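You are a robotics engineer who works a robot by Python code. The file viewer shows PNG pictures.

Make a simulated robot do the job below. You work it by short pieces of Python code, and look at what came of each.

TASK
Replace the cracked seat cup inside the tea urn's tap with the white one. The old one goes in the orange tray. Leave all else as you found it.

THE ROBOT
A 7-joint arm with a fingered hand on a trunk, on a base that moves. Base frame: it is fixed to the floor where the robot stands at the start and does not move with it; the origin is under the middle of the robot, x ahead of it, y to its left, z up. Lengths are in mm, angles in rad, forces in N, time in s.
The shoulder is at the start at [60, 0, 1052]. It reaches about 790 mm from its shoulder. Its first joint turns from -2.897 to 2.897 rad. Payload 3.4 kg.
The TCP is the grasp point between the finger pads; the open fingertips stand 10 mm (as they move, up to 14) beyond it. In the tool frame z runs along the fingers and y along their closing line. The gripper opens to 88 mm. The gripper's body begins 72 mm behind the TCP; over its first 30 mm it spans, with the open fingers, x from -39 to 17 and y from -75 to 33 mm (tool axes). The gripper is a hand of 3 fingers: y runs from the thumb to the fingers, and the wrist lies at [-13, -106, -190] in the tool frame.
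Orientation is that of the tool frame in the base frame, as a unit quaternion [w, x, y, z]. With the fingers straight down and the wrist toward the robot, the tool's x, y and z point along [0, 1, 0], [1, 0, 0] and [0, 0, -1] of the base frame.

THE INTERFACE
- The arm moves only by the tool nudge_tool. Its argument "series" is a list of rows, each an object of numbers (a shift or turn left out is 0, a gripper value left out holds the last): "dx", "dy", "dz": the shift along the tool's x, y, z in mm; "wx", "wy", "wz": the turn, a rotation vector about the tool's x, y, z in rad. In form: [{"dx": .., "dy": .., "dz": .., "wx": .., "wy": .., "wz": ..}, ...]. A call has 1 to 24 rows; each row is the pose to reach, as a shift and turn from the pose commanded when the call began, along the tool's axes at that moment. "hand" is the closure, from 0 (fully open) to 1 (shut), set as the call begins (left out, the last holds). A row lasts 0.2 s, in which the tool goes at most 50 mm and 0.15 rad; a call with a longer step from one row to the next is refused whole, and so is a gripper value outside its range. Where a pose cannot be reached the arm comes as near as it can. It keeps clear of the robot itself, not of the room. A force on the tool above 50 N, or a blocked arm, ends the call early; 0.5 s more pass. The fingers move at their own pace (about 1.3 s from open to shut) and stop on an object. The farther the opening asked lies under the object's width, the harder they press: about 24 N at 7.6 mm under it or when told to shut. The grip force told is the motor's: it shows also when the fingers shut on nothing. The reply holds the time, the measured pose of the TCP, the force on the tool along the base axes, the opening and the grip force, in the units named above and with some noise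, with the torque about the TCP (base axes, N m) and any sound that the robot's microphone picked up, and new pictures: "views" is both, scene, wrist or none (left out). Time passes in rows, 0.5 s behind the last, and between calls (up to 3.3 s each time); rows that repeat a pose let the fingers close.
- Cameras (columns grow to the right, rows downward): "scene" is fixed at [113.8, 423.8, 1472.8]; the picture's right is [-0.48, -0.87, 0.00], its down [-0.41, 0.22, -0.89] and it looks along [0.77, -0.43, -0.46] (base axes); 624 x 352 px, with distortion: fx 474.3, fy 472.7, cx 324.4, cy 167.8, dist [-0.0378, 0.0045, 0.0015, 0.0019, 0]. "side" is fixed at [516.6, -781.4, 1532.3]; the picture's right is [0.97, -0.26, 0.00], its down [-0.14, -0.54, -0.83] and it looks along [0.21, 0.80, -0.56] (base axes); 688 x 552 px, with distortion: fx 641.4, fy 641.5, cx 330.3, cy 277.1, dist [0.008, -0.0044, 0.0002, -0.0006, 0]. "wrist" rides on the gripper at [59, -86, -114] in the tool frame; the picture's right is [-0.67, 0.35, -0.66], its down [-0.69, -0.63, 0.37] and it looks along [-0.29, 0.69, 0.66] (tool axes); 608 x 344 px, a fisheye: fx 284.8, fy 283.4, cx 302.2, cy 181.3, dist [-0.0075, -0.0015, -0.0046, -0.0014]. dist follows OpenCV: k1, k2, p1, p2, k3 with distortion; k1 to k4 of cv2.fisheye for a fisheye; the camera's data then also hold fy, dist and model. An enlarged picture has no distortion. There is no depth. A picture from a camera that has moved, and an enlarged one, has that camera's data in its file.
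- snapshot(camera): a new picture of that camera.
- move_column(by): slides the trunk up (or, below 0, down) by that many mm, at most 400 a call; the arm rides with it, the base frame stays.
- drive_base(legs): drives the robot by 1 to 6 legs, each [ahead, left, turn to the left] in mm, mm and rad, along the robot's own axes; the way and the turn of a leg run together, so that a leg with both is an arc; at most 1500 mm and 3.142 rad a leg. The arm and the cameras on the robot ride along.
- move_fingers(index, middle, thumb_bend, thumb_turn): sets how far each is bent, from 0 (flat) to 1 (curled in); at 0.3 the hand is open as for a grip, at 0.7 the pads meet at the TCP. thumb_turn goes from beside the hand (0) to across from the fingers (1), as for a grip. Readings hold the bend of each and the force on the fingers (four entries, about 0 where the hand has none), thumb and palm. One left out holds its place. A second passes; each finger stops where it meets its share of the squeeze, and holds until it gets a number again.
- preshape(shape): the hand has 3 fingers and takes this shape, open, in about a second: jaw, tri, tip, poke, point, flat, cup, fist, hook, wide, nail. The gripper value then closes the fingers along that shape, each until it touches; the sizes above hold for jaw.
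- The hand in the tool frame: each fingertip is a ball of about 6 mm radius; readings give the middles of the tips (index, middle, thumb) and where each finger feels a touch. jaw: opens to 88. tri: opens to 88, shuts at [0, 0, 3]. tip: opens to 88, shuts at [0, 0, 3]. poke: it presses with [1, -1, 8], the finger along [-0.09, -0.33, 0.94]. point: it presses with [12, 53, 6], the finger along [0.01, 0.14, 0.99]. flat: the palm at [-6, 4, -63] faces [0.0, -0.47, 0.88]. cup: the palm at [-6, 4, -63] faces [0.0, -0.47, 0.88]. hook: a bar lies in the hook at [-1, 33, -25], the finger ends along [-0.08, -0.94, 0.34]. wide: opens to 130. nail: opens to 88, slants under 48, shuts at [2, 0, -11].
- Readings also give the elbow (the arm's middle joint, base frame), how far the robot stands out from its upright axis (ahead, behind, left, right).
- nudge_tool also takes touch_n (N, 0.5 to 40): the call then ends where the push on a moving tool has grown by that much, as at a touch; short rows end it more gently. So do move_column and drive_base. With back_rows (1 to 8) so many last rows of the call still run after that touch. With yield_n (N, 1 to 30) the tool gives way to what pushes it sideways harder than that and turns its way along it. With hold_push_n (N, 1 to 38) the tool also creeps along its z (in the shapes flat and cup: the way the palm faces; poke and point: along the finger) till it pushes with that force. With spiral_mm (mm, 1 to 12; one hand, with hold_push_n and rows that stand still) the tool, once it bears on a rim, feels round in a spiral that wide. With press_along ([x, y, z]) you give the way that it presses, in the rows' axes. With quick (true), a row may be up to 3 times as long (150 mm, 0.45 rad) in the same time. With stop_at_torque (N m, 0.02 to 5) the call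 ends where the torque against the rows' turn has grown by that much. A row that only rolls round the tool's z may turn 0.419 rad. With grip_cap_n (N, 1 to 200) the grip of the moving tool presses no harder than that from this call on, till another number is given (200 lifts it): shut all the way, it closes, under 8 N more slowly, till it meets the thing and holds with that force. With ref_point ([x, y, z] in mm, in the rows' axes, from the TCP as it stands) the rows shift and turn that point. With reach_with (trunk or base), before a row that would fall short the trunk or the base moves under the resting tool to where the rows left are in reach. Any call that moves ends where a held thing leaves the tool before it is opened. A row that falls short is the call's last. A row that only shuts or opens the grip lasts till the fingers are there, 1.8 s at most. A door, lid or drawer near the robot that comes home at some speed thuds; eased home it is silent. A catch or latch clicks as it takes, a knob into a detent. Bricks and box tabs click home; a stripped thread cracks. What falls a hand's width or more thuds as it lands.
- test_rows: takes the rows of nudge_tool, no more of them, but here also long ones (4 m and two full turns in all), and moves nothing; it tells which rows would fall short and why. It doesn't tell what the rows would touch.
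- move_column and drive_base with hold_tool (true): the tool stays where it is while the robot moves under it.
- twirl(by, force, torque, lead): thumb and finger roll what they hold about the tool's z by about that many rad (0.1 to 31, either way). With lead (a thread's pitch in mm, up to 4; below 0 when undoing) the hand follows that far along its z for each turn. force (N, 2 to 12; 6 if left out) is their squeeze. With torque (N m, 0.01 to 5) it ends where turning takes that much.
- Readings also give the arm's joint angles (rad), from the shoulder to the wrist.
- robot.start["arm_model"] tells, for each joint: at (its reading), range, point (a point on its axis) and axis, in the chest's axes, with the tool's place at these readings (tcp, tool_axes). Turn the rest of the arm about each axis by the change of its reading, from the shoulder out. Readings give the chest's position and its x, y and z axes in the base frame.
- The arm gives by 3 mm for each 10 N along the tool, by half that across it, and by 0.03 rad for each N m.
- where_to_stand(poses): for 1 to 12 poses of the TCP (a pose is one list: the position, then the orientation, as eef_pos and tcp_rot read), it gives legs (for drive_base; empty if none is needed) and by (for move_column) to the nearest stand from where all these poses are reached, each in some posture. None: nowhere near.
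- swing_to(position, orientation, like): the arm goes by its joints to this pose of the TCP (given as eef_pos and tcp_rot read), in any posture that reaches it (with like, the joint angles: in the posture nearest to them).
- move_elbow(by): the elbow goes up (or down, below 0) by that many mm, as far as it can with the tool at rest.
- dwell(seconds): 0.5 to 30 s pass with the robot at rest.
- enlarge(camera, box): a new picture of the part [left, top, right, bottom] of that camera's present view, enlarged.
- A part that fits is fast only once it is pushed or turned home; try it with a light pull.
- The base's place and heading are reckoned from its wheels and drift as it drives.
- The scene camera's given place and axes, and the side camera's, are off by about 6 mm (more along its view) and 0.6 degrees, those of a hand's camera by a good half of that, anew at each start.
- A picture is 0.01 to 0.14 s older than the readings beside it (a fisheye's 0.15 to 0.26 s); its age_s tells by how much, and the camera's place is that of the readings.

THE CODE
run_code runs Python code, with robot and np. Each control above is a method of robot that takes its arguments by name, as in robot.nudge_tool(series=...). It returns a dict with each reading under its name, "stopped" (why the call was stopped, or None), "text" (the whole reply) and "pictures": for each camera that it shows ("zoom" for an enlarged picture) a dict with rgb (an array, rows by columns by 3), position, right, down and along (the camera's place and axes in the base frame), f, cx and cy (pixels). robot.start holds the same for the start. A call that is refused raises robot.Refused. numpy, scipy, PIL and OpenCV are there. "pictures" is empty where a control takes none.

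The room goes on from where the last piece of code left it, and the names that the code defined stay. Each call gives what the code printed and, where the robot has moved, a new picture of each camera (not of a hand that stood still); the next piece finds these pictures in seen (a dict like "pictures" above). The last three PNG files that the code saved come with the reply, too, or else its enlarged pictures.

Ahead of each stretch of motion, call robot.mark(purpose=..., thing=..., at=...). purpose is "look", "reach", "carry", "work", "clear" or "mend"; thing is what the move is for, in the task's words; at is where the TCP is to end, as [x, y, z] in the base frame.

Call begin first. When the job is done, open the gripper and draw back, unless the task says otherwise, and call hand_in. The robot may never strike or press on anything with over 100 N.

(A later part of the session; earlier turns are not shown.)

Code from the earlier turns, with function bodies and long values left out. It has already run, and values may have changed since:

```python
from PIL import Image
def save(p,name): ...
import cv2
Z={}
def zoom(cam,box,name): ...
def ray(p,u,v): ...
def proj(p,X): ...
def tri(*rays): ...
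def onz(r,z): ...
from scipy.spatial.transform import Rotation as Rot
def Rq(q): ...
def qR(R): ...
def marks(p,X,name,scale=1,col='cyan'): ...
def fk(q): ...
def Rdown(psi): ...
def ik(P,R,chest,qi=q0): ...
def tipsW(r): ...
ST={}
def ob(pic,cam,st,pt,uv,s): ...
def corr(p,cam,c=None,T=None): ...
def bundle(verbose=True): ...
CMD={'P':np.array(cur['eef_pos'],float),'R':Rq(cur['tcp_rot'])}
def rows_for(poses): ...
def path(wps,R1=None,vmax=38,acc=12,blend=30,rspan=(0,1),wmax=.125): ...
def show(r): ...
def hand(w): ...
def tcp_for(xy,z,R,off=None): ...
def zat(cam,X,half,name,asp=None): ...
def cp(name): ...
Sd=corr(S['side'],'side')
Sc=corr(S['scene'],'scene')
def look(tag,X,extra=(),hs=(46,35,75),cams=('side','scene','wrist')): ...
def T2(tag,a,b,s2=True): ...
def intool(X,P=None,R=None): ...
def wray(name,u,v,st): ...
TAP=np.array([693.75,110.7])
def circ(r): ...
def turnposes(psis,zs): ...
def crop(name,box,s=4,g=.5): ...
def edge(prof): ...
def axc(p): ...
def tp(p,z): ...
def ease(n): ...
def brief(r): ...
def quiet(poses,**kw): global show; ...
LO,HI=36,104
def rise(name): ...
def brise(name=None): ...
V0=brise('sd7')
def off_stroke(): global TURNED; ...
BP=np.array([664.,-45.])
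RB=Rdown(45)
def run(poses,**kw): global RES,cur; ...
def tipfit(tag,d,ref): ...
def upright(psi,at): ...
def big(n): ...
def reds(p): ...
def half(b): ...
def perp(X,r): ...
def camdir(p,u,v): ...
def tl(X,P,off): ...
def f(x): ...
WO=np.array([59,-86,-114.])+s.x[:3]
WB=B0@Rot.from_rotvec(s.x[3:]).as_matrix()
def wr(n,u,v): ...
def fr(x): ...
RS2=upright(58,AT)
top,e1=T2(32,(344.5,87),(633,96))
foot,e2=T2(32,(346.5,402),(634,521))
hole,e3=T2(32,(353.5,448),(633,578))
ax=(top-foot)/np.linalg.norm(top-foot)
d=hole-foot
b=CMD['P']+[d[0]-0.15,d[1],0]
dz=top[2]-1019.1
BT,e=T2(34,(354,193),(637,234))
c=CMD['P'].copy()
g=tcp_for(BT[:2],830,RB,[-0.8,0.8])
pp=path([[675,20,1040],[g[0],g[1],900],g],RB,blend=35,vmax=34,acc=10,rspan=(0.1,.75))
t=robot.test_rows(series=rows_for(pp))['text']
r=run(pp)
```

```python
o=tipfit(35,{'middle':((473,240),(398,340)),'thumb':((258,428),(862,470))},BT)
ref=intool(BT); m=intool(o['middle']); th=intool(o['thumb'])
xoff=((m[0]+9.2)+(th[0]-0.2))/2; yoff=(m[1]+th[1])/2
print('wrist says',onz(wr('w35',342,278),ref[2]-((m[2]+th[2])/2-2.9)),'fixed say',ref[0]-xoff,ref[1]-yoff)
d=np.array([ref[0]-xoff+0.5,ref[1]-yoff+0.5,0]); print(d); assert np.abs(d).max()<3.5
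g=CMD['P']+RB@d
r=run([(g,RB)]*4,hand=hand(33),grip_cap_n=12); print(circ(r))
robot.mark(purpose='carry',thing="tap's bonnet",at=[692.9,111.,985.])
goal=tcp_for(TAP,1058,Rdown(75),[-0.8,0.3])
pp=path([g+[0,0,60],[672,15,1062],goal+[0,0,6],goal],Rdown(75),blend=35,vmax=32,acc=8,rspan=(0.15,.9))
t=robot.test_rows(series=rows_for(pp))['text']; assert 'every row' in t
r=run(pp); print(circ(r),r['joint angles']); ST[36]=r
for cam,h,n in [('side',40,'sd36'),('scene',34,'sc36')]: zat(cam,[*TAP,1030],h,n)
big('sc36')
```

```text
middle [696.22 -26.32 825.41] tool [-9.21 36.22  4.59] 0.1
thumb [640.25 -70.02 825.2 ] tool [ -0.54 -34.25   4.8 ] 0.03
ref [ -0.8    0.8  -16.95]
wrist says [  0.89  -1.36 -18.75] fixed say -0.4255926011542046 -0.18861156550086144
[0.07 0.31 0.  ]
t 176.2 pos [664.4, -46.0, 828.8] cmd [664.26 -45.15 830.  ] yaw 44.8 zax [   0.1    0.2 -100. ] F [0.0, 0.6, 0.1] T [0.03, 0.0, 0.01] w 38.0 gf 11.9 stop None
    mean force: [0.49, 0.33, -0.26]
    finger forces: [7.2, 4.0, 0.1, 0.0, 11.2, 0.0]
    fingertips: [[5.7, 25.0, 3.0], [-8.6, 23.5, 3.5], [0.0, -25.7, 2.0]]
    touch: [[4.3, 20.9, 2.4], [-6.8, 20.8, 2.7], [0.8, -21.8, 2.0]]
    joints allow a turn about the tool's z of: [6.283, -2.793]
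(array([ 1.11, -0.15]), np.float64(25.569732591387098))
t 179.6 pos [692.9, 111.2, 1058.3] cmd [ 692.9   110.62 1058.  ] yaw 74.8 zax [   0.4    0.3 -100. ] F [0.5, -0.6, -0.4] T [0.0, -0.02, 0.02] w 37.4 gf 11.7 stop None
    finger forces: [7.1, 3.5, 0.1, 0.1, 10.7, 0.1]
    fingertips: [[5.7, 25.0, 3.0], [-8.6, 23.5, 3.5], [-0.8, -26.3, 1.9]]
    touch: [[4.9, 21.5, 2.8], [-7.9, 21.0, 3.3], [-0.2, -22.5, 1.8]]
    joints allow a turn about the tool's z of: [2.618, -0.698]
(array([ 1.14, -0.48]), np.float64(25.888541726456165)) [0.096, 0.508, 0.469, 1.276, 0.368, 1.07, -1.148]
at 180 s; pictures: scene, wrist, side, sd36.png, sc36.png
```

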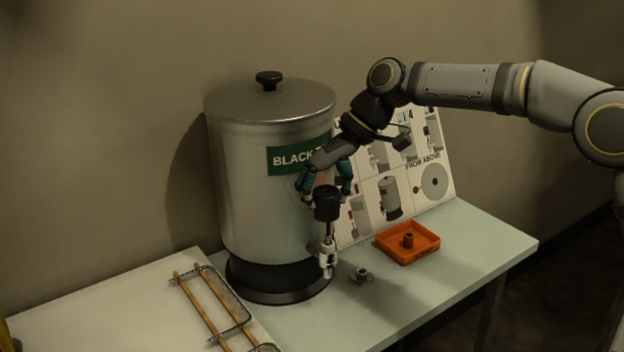

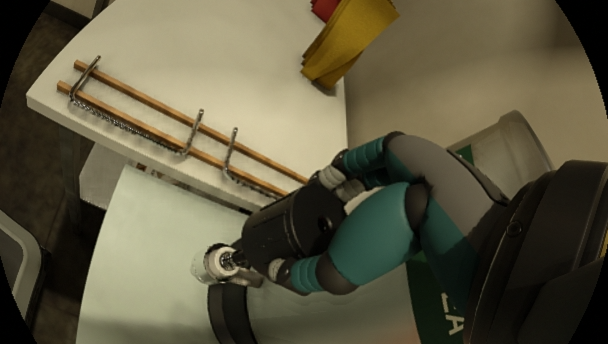

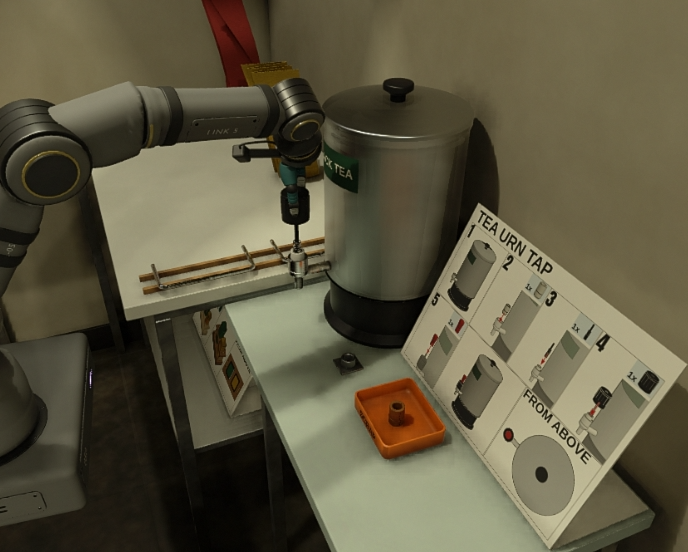

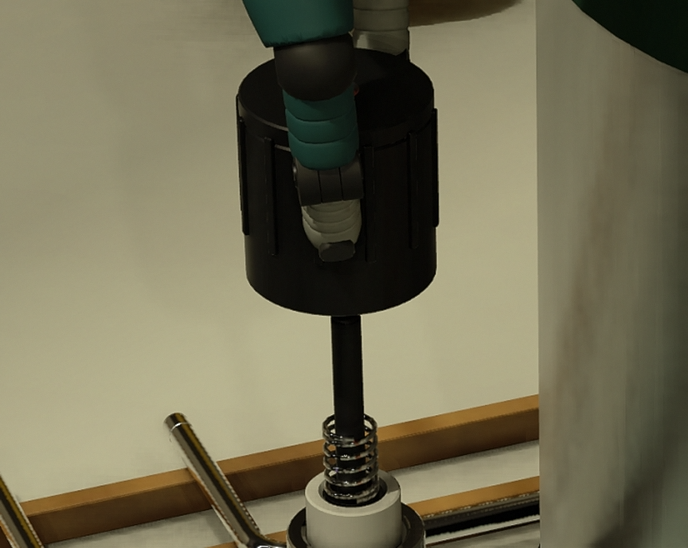

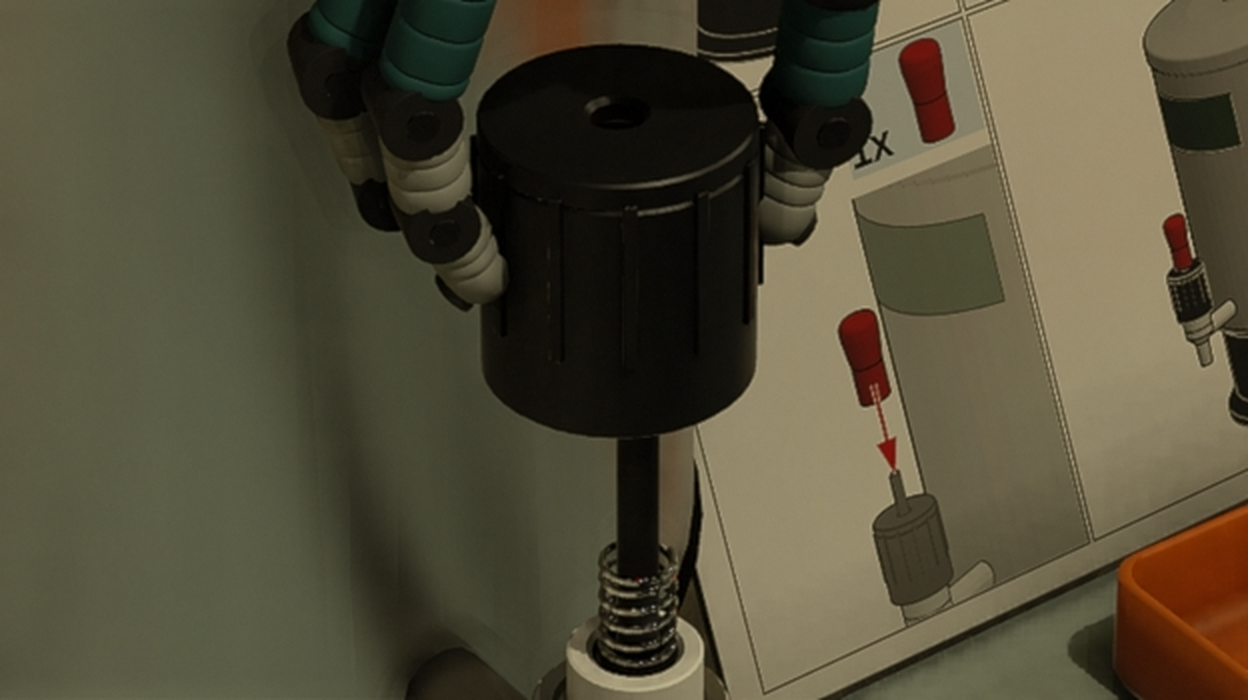

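```python
top,e1=T2(36,(335.5,92),(618,111)); bot,e2=T2(36,(341.5,269),(619.5,361))
ax=(top-bot)/np.linalg.norm(top-bot); print(top,bot,e1,e2,'len',np.linalg.norm(top-bot),'lean',np.degrees(ax[:2]))
def plane_xy(z,pa,pb):
    # point at height z lying on two image columns (lines given by two pixels each)
    A=[];b=[]
    for p,(q1,q2) in (pa,pb):
        o,d1=ray(p,*q1); _,d2=ray(p,*q2); n=np.cross(d1,d2); A.append(n[:2]); b.append(n@o-n[2]*z)
    return np.linalg.solve(A,b)
stem=plane_xy(1019,(cp('sd36'),((346,322),(349,420))),(cp('sc36'),(half((638.5,440)),half((637.5,560))))); print('stem top',stem)
for z in (top[2],bot[2]): print(plane_xy(z,(cp('sd36'),((335.5,100),(341.5,265))),(cp('sc36'),(half((618,120)),half((619.5,360))))))
```

```text
[ 693.41  113.15 1076.91] [ 693.22  113.33 1029.82] [0.16118833771086927, 0.1611883377109969] [0.2707737534325716, 0.2707737534326337] len 47.08684128911108 lean [ 0.22 -0.23]
stem top [693.31 109.51]
[693.28 113.32]
[693.38 113.08]
at 180 s; pictures: none, as the robot has not moved
```

```python
b=CMD['P']+[0.1,-3.3,0]; Rb=CMD['R']
pp=[(b+[0,0,-z],Rb) for z in (4,12,22,32,42,48)]
r=run(pp)
pp=[(b+[0,0,-z],Rb) for z in (52,56,60)]+[(b+[.3,.8,-z],Rb) for z in (64,68,71,73,75,77,79)]
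r=run(pp,touch_n=3); print(circ(r)); ST[37]=r
print('rise',(V0-brise())/2.78)
for cam,h,n in [('side',40,'sd37'),('scene',34,'sc37')]: zat(cam,[*TAP,985],h,n)
big('sc37')
```

```text
t 181.3 pos [692.7, 106.8, 1008.5] cmd [ 693.    107.32 1010.  ] yaw 74.8 zax [   0.4    0.3 -100. ] F [0.2, -0.2, -0.4] T [-0.03, -0.02, 0.01] w 37.4 gf 12.0 stop None
    finger forces: [7.4, 3.2, 0.1, 0.1, 10.5, 0.0]
    fingertips: [[5.7, 25.0, 3.0], [-8.6, 23.5, 3.5], [-0.2, -26.3, 2.2]]
    touch: [[5.0, 22.1, 2.6], [-8.4, 20.4, 2.9], [0.3, -21.8, 1.8]]
    joints allow a turn about the tool's z of: [2.793, -0.873]
t 183.7 pos [693.6, 108.1, 983.8] cmd [693.3  108.12 983.8 ] yaw 74.8 zax [   0.4    0.3 -100. ] F [0.0, 2.0, -0.2] T [0.02, 0.0, 0.01] w 37.6 gf 11.4 stop stopped in row 10: the force on the tool changed by as much as was asked; the commanded pose now lies on the row's line, as far along as the tool got
    finger forces: [8.2, 3.6, 0.0, 0.0, 10.5, 0.0]
    fingertips: [[5.7, 25.0, 3.0], [-8.6, 23.5, 3.5], [0.7, -25.4, 2.2]]
    touch: [[4.5, 22.4, 3.6], [-8.0, 21.0, 3.0], [0.3, -21.8, 2.2]]
    joints allow a turn about the tool's z of: [2.967, -0.873]
    stopped in row 10: the force on the tool changed by as much as was asked; the commanded pose now lies on the row's line, as far along as the tool got
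(array([1.09, 0.01]), np.float64(25.41208721518259))
rise 9.804719318960636
at 184 s; pictures: scene, wrist, side, tmp.png, sd37.png, sc37.png
```

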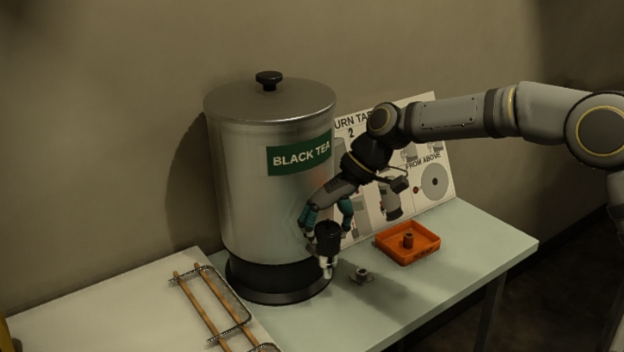

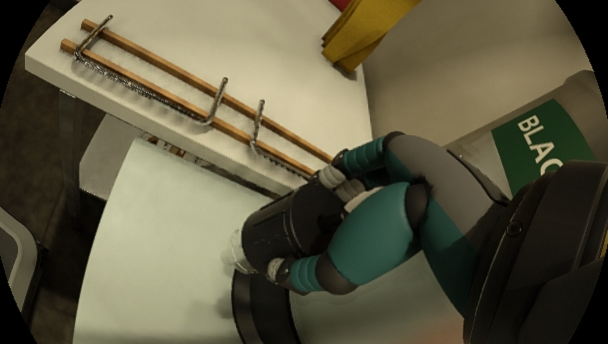

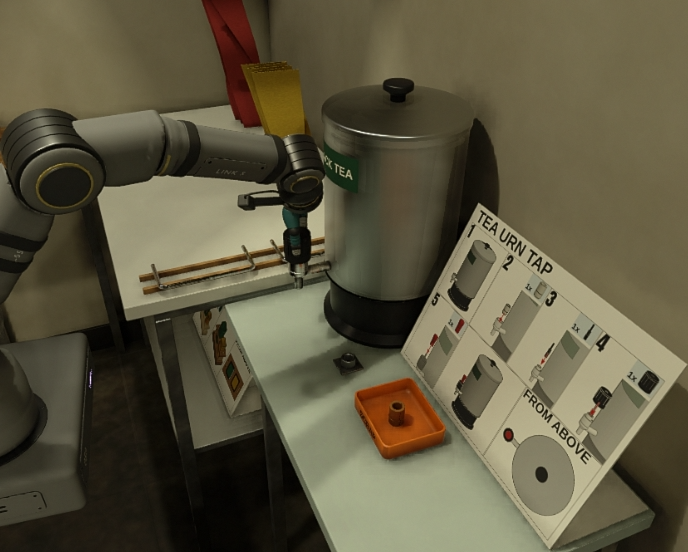

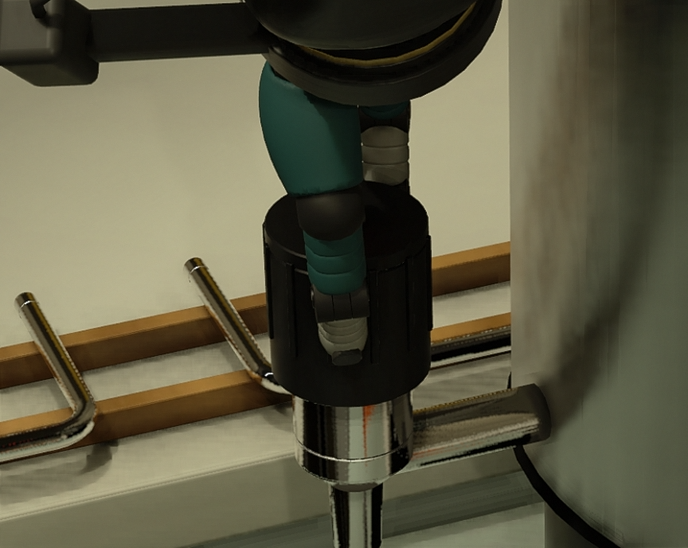

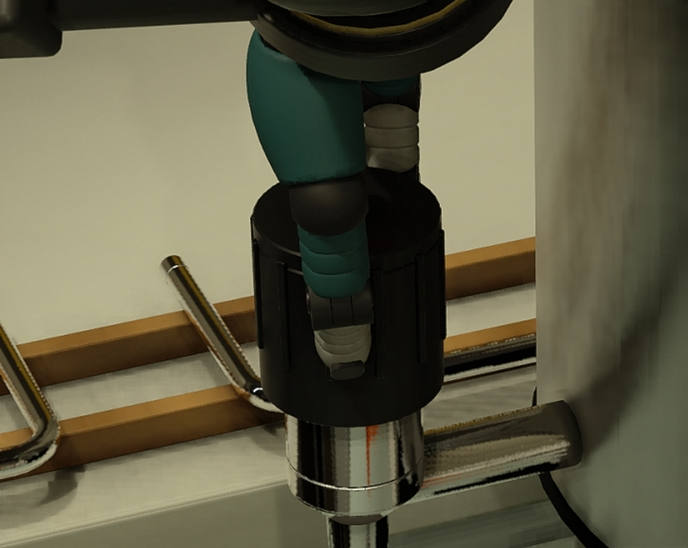

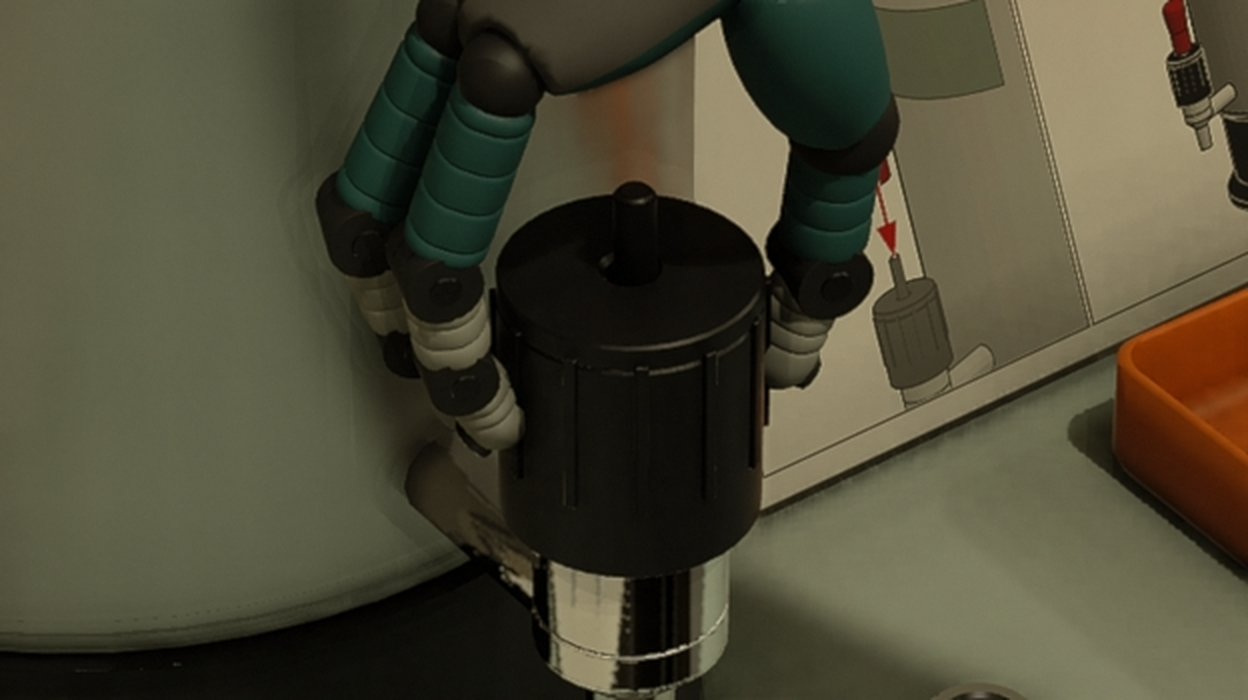

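```python
AX=np.array([692.7,107.9])
def axc(p): return AX
robot.mark(purpose='work',thing="tap's bonnet",at=[692.,109.,974.])
CB=np.array([0.5,-1.1]); z0=CMD['P'][2]
r=quiet([tp(75,z0-1.0)]+[tp(75+(LO-75)*e,z0-1.5-0.6*e) for e in ease(5)],stop_at_torque=.25)
H=(V0-brise())/2.78; print('rise',H); ON=[H]
CB=np.array([-0.8,-1.1])
def on_stroke(H,tq=.25,grip=33,cap=12,to=LO):
    p0=np.degrees(np.arctan2(CMD['R'][1,1],CMD['R'][0,1])); z0=CMD['P'][2]; zg=975+H
    r=quiet([tp(p0,z0+0.8)]+[tp(p0+(HI-p0)*e,zg) for e in ease(5)],hand=hand(52))
    if r['stopped']: return r
    r=quiet([tp(HI,zg)],hand=hand(grip),grip_cap_n=cap)
    return quiet([tp(HI+(to-HI)*e,zg-min(1.5,4*e)-0.6*e) for e in ease(6)],stop_at_torque=tq)
if not r['stopped']:
    r=on_stroke(H); H=(V0-brise())/2.78; ON.append(H); print('rise',H)
for cam,h,n in [('scene',34,'sc38')]: zat(cam,[*TAP,985],h,n)
```

```text
t 185.4 z 983.2 F [-0.2, 1.7, 4.6] Tz 0.08 w 37.7 gf 11.9 None []
rise 9.436727201992538
t 187.1 z 984.7 F [0.2, 0.7, 0.0] Tz 0.0 w 51.8 gf 0.0 None []
t 188.5 z 984.4 F [0.0, -0.9, 0.2] Tz 0.02 w 37.9 gf 11.6 None []
t 190.2 z 981.9 F [-2.9, 3.4, 2.1] Tz 0.05 w 37.7 gf 11.5 None []
rise 8.887554020352352
at 190 s; pictures: scene, wrist, side, tmp.png, sc38.png
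```

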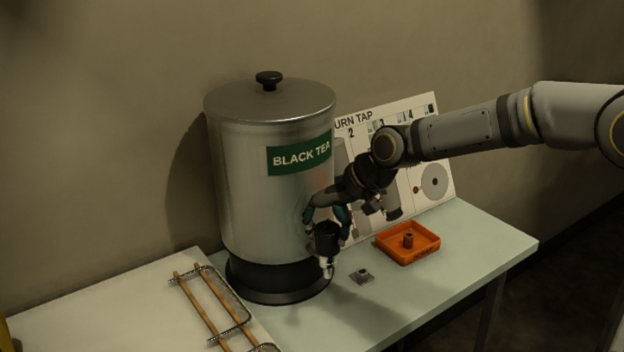

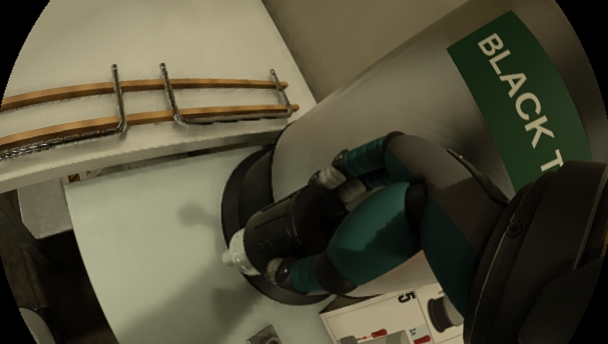

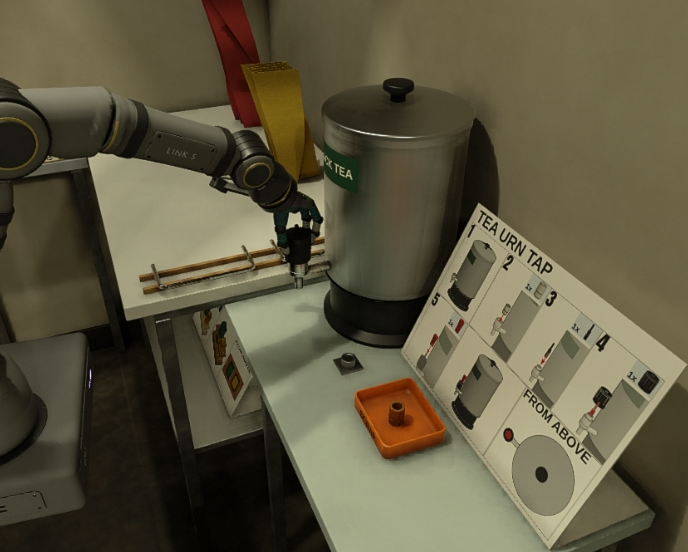

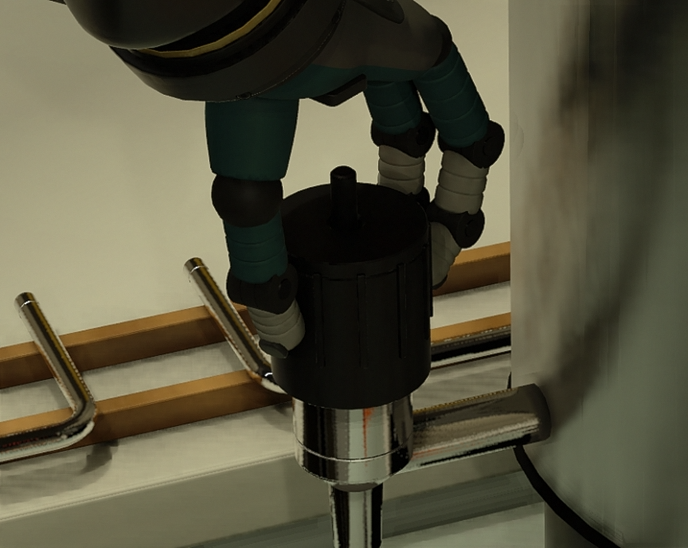

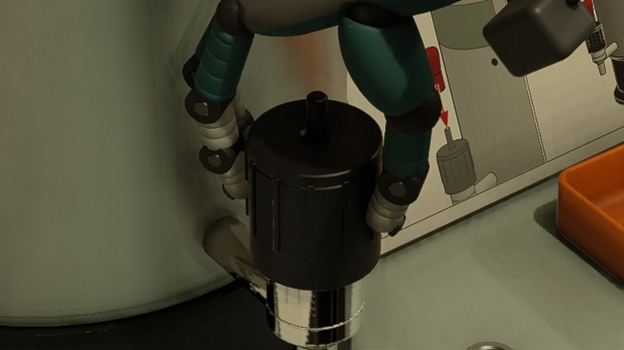

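```python
def axc(p): return AX+np.array([-0.5,0.6])*(104-p)/68
for i in range(16):
    if H<0.55: break
    r=on_stroke(H); H=(V0-brise())/2.78; ON.append(H); print('== rise',round(H,2))
    if r['stopped'] or ON[-2]-H<0.3: break
for cam,h,n in [('scene',34,'sc39')]: zat(cam,[*TAP,985],h,n)
```

```text
t 191.9 z 982.5 F [-0.1, -0.6, -0.3] Tz 0.0 w 51.3 gf 0.0 None []
t 193.3 z 982.6 F [-1.0, 0.2, -0.9] Tz 0.0 w 36.9 gf 10.1 None []
t 195.1 z 982.5 F [1.1, 0.7, 1.9] Tz 0.05 w 36.9 gf 11.6 None []
== rise 8.33
t 197.6 z 981.8 F [-0.2, -0.3, 0.0] Tz -0.04 w 52.3 gf 0.0 None []
t 198.8 z 983.2 F [-1.1, -0.8, -0.6] Tz 0.02 w 37.7 gf 12.3 None []
t 200.6 z 982.1 F [0.0, 3.6, 1.0] Tz 0.03 w 36.0 gf 10.7 None []
== rise 7.7
t 203.2 z 980.7 F [-0.8, 0.2, -0.9] Tz 0.01 w 52.7 gf 0.2 None []
t 204.4 z 980.6 F [-0.6, -0.1, -0.7] Tz -0.02 w 38.3 gf 8.1 None []
t 206.2 z 981.1 F [0.4, 3.9, 1.0] Tz 0.04 w 37.5 gf 12.4 None []
== rise 7.08
t 208.8 z 981.4 F [-0.5, 0.6, 0.5] Tz -0.01 w 50.6 gf 0.1 None []
t 209.9 z 981.6 F [0.4, -1.0, -0.2] Tz 0.01 w 39.4 gf 12.1 None []
t 211.6 z 981.4 F [0.2, 2.6, 1.9] Tz 0.03 w 37.9 gf 11.7 None []
== rise 6.42
t 214.2 z 981.2 F [-0.6, 0.9, -0.5] Tz 0.04 w 51.4 gf 0.0 None []
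t 215.8 z 980.9 F [-1.4, -0.6, -0.2] Tz 0.01 w 38.3 gf 11.9 None []
t 217.6 z 979.0 F [-0.4, 2.8, 0.4] Tz 0.04 w 38.2 gf 11.6 None []
== rise 5.83
t 220.1 z 980.4 F [-0.4, -0.5, -0.1] Tz 0.01 w 50.9 gf 0.1 None []
t 221.4 z 981.7 F [-0.8, 0.4, 0.2] Tz 0.02 w 38.2 gf 11.5 None []
t 223.1 z 980.0 F [-2.8, 4.3, 2.6] Tz 0.04 w 36.7 gf 11.3 None []
== rise 5.18
t 226.6 z 978.5 F [-0.8, -0.4, -0.2] Tz 0.01 w 51.8 gf 0.2 None []
t 227.9 z 978.3 F [1.2, -0.9, -1.0] Tz -0.02 w 37.5 gf 12.5 None []
t 229.7 z 977.9 F [-0.6, 0.5, 1.2] Tz 0.05 w 37.7 gf 8.0 None []
== rise 4.61
t 232.2 z 978.6 F [0.1, -0.1, -0.3] Tz -0.02 w 51.9 gf 0.1 None []
t 233.4 z 978.4 F [1.0, -0.2, 0.2] Tz -0.02 w 37.4 gf 12.5 None []
t 235.2 z 977.1 F [2.1, 0.8, 0.7] Tz 0.06 w 36.4 gf 10.3 None []
== rise 4.03
t 237.8 z 979.3 F [-0.2, 0.6, 1.0] Tz -0.01 w 53.7 gf 0.1 None []
t 239.0 z 977.8 F [-0.3, 1.9, 0.4] Tz 0.03 w 37.7 gf 11.8 None []
t 240.8 z 977.7 F [0.3, 3.4, 1.6] Tz 0.04 w 36.3 gf 11.1 None []
== rise 3.38
t 243.4 z 976.7 F [1.0, 0.4, 0.3] Tz 0.02 w 51.9 gf 0.2 None []
t 244.6 z 976.5 F [-1.5, -0.5, 0.2] Tz 0.04 w 37.7 gf 12.1 None []
t 246.4 z 977.3 F [-0.3, 2.5, 1.1] Tz 0.06 w 36.5 gf 11.3 None []
== rise 2.78
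t 248.9 z 978.8 F [0.6, -0.8, -0.5] Tz 0.02 w 52.6 gf 0.1 None []
t 250.3 z 977.6 F [-1.6, 1.2, -0.1] Tz -0.01 w 37.5 gf 11.9 None []
t 252.0 z 976.8 F [-1.2, 2.9, 0.9] Tz 0.05 w 37.0 gf 12.6 None []
== rise 2.2
t 254.6 z 976.3 F [0.1, 0.2, 0.3] Tz -0.03 w 51.3 gf 0.0 None []
t 256.0 z 976.2 F [0.7, 0.0, -0.9] Tz 0.05 w 37.7 gf 11.7 None []
t 257.7 z 975.2 F [0.6, 1.7, -0.2] Tz 0.05 w 37.0 gf 11.9 None []
== rise 1.55
t 260.3 z 976.9 F [0.5, 0.4, -0.1] Tz -0.01 w 52.2 gf 0.1 None []
t 261.5 z 976.6 F [0.1, 0.8, -0.9] Tz 0.03 w 37.9 gf 11.7 None []
t 263.3 z 975.3 F [1.0, 1.5, 0.5] Tz 0.02 w 36.9 gf 11.9 None []
== rise 0.94
t 265.9 z 975.5 F [0.0, -0.8, -0.3] Tz 0.01 w 52.2 gf 0.0 None []
t 267.2 z 974.8 F [-1.6, 0.7, -0.8] Tz -0.03 w 37.7 gf 11.5 None []
t 269.0 z 974.0 F [0.9, 2.8, 0.4] Tz 0.06 w 36.7 gf 11.9 None []
== rise 0.31
at 269 s; pictures: scene, wrist, side, tmp.png, sc39.png
```

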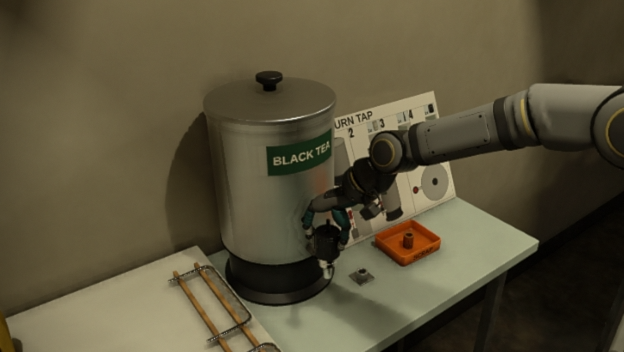

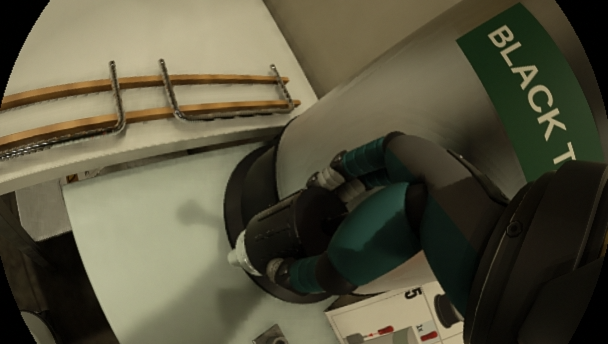

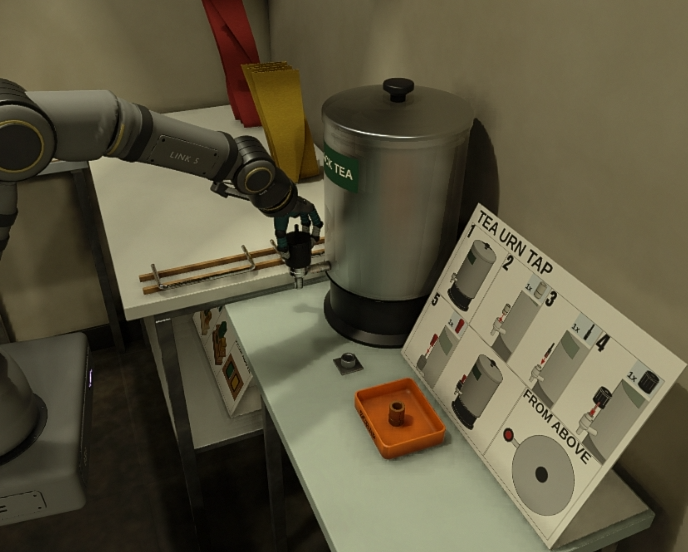

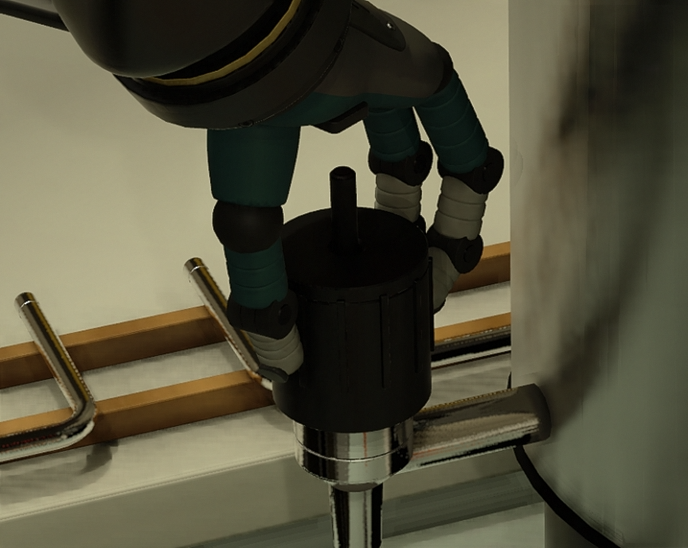

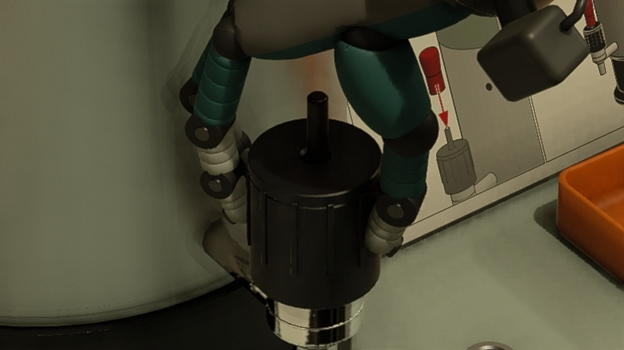

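```python
z0=CMD['P'][2]; zg=975
r=quiet([tp(LO,z0+0.8)]+[tp(LO+(HI-LO)*e,zg) for e in ease(5)],hand=hand(52))
r=quiet([tp(HI,zg)]*2,hand=hand(31),grip_cap_n=14)
ps=[99,91,84,79]+list(np.arange(76,37,-3.))
r=run([tp(p,zg-min(1,0.03*(HI-p))) for p in ps],stop_at_torque=.22)
H=(V0-brise())/2.78; print('rise',H)
zat('scene',[*TAP,985],35,'sc40')
Image.fromarray(np.hstack([crop(n,(240,85,400,330),3) for n in('sc7','sc40')])).save('z2.png')
```

```text
t 271.5 z 975.6 F [0.0, 0.9, -1.3] Tz 0.01 w 52.0 gf 0.2 None []
t 272.7 z 975.4 F [-0.4, 0.3, -0.9] Tz -0.01 w 37.0 gf 10.1 None []
t 275.3 pos [690.7, 110.7, 974.8] cmd [690.7 110.7 974.8] yaw 70.7 zax [   0.4    0.1 -100. ] F [-0.5, 2.4, 0.8] T [-0.01, 0.0, 0.19] w 36.5 gf 14.3 stop stopped in row 8: the torque grew by the amount asked; the commanded pose is now the measured one
    finger forces: [9.9, 5.4, 0.1, 0.2, 11.8, 0.0]
    fingertips: [[6.1, 23.9, 2.1], [-9.7, 24.1, 2.1], [-0.8, -25.9, 1.7]]
    touch: [[4.4, 19.9, 2.7], [-8.2, 21.2, 2.4], [-1.6, -22.1, 1.5]]
    joints allow a turn about the tool's z of: [2.967, -1.047]
    stopped in row 8: the torque grew by the amount asked; the commanded pose is now the measured one
rise 0.0706115721195299
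at 275 s; pictures: scene, wrist, side, tmp.png, sc40.png, z2.png
```

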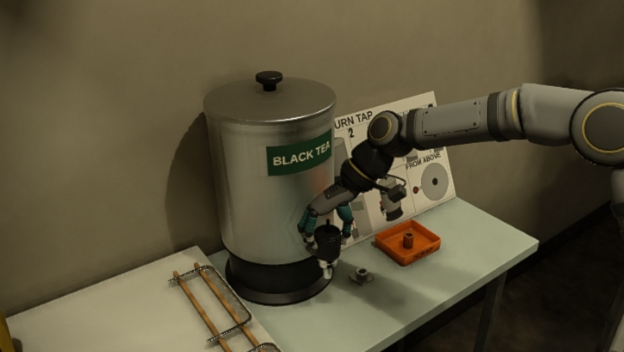

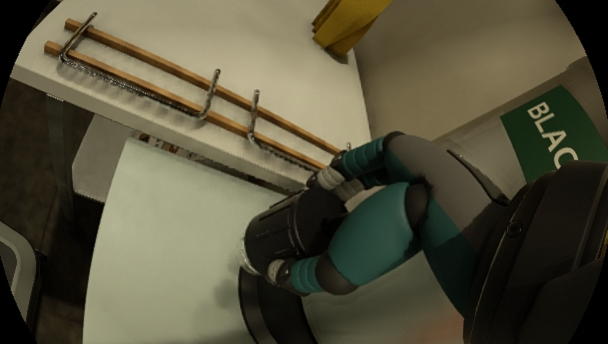

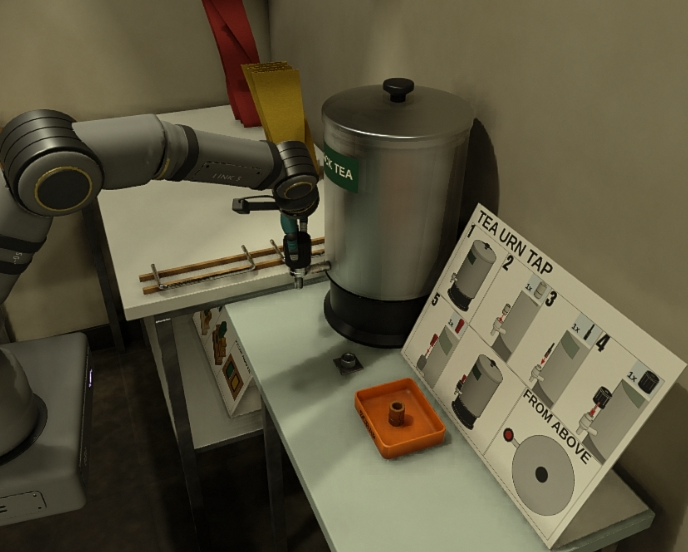

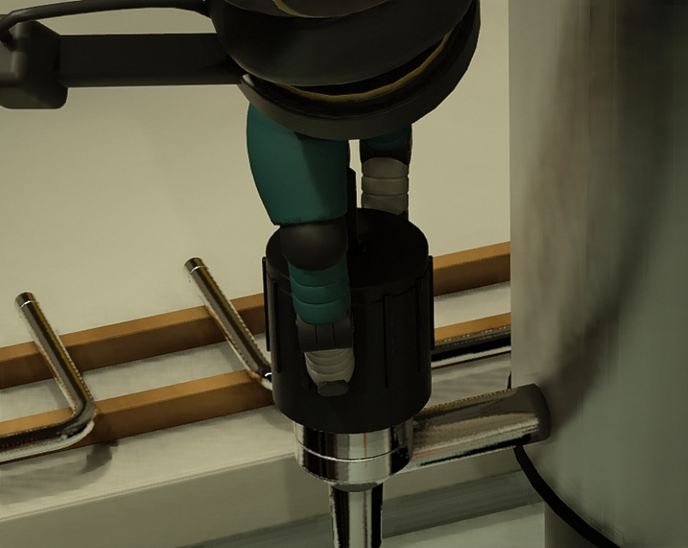

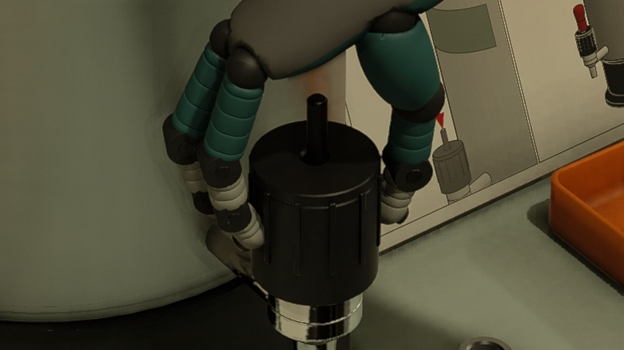

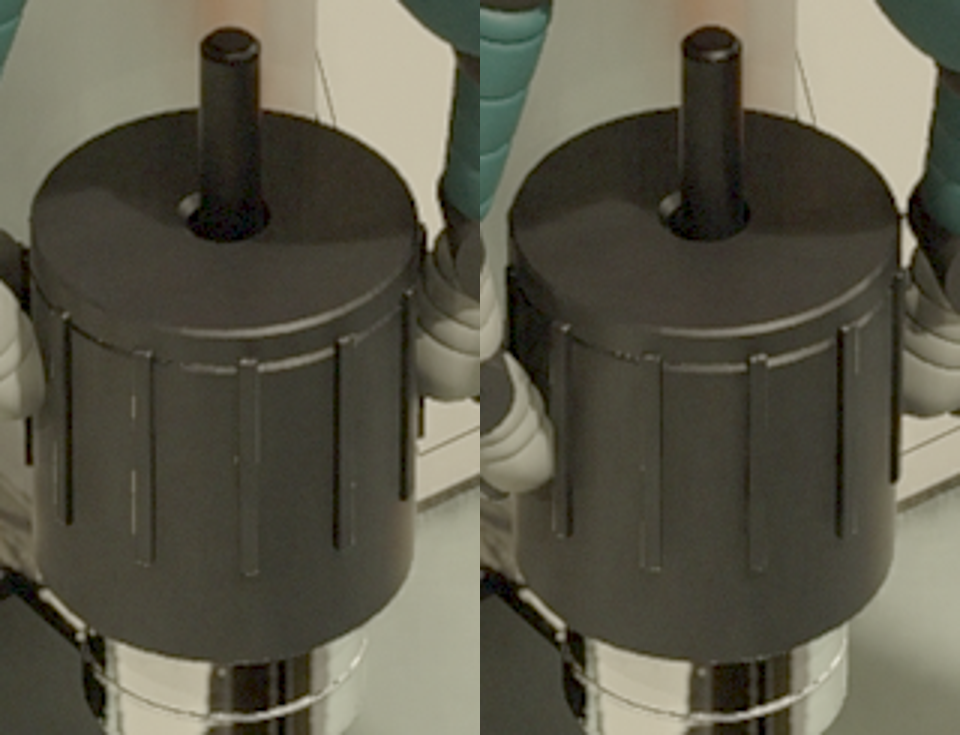

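```python
c=CMD['P'].copy(); Rc=CMD['R']; axw=c+Rc@np.r_[CB,0]
def rot_about(a):
    Rz=Rot.from_rotvec([0,0,np.radians(a)]).as_matrix(); return (axw+Rz@(c-axw),Rz@Rc)
r=run([(c,Rc)]*2+[rot_about(-a) for a in (2,4,6,8,9.5,11)],hand=hand(26),grip_cap_n=20,stop_at_torque=.2)
H=(V0-brise())/2.78; print('rise',H)
zat('scene',[*TAP,985],35,'sc41')
Image.fromarray(np.hstack([crop(n,(240,85,400,330),3) for n in('sc7','sc40','sc41')])).save('z2.png')
```

```text
t 278.1 pos [690.5, 111.0, 974.8] cmd [690.96 110.75 974.8 ] yaw 59.9 zax [   0.1   -0.4 -100. ] F [-0.1, 2.3, 0.7] T [0.01, -0.03, 0.27] w 33.3 gf 20.2 stop None
    finger forces: [13.2, 8.1, 0.0, 0.0, 17.6, 0.0]
    fingertips: [[5.8, 22.4, 2.4], [-9.7, 24.1, 2.1], [0.1, -24.7, 2.5]]
    touch: [[4.1, 20.2, 2.7], [-9.5, 20.1, 3.1], [-0.6, -22.0, 1.7]]
    joints allow a turn about the tool's z of: [2.618, -1.222]
rise -0.024211418711519297
at 278 s; pictures: scene, wrist, side, tmp.png, sc41.png, z2.png
```

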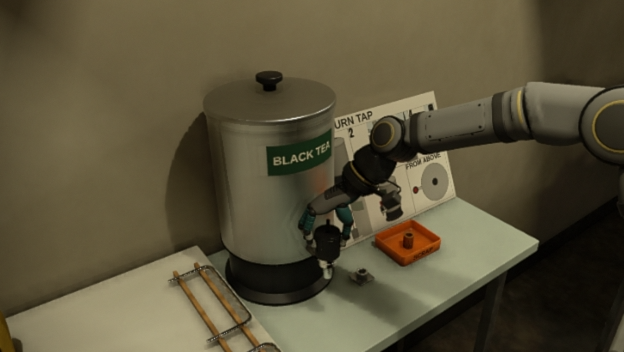

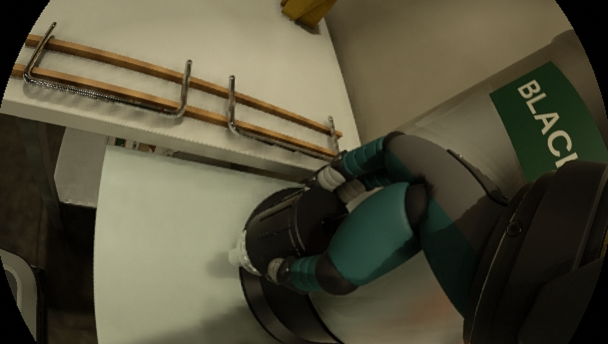

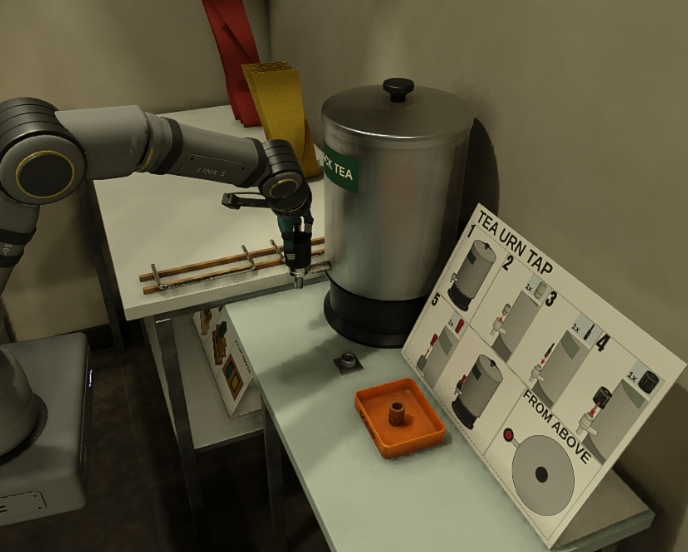

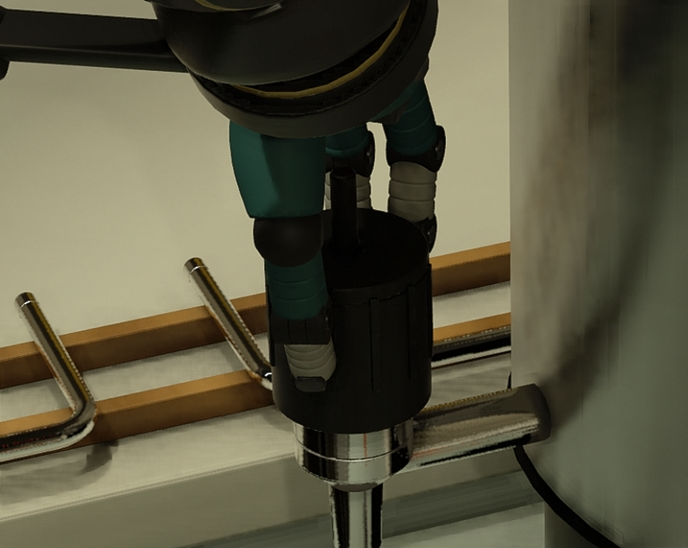

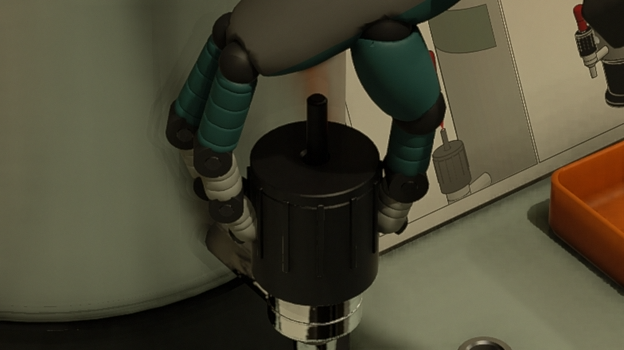

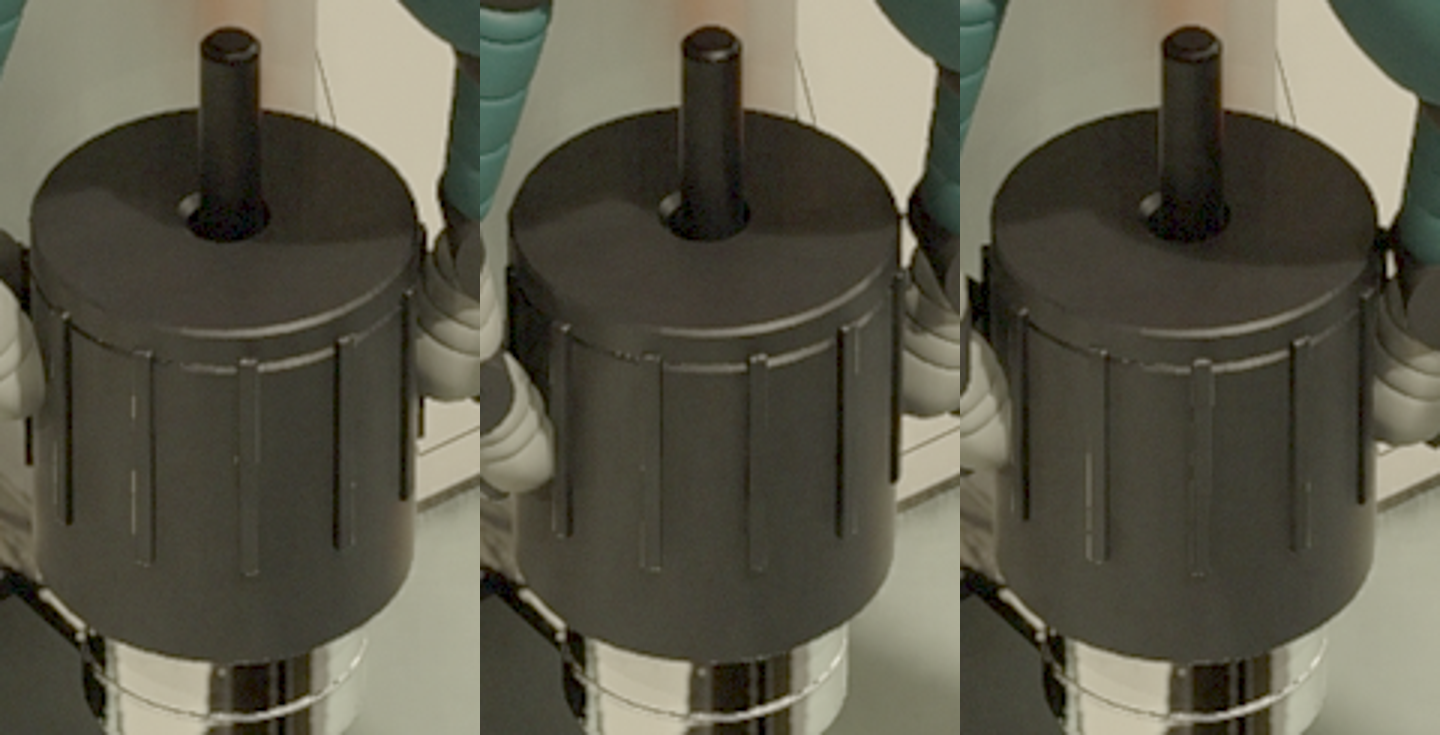

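```python
mask=np.zeros((344,608),np.uint8); cv2.circle(mask,(302,181),305,1,-1)
cv2.fillPoly(mask,[np.array([(255,300),(262,275),(325,245),(315,205),(300,190),(340,150),(392,128),(450,140),(508,195),(560,158),(608,158),(608,344),(460,344),(420,255),(360,295),(290,312)])],0)
W1=dict(Z['W1'])
def wcam(P,R):
    B=R@WB; q=dict(W1); q.update(position=P+R@WO,right=B[:,0],down=B[:,1],along=B[:,2]); return q
from matplotlib.path import Path as MP
TAB=MP([(573,220),(660,-435),(1075,-383),(990,275)])
gx,gy=np.meshgrid(np.arange(-200,1101,25.),np.arange(-1100,401,25.)); G=np.c_[gx.ravel(),gy.ravel(),np.full(gx.size,12.)]
def vis(cam,msk=mask):
    uv=proj(cam,G); H_,W_=msk.shape; ok=(uv[:,0]>2)&(uv[:,0]<W_-3)&(uv[:,1]>2)&(uv[:,1]<H_-3)&((G-cam['position'])@cam['along']>0)
    ok[ok]=msk[uv[ok,1].astype(int),uv[ok,0].astype(int)]>0; o=cam['position']
    for z in (800,770):
        if o[2]>z:
            X=o+(G-o)*((o[2]-z)/(o[2]-12)); ok&=~TAB.contains_points(X[:,:2])
    X=o+(G-o)*((o[2]-200)/(o[2]-12)); ok&=~((abs(X[:,0]-166)<250)&(abs(X[:,1]+100)<240))
    return ok
done=vis(Sd,np.ones((552,688),np.uint8))|vis(Sc,np.ones((352,624),np.uint8))
for k in (24,25,35,15): done|=vis(wcam(np.array(ST[k]['eef_pos']),Rq(ST[k]['tcp_rot'])))
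wt=np.exp(-np.linalg.norm(G[:,:2]-[600,-300],axis=1)/400)*~done*~((abs(G[:,0]-166)<250)&(abs(G[:,1]+100)<240))
best=[]
for x in (520,570):
  for y in (-200,-300,-400):
    for z in (1000,1100):
      for ps in (-60,-40,-20,0):
        for tl_ in (0,12):
            R=Rdown(ps)@Rot.from_rotvec([np.radians(tl_),0,0]).as_matrix()
            best.append(((wt*vis(wcam(np.array([x,y,z],float),R))).sum()/wt.sum(),x,y,z,ps,tl_))
best.sort(reverse=True); print(np.array(best[:12])); print(np.array([b for b in best if b[4]>=-20 and b[5]==0][:4]))
```

```text
Traceback (most recent call last):
  File "code70", line 7, in <module>
    from matplotlib.path import Path as MP
ModuleNotFoundError: No module named 'matplotlib'
at 278 s; pictures: none, as the robot has not moved
```

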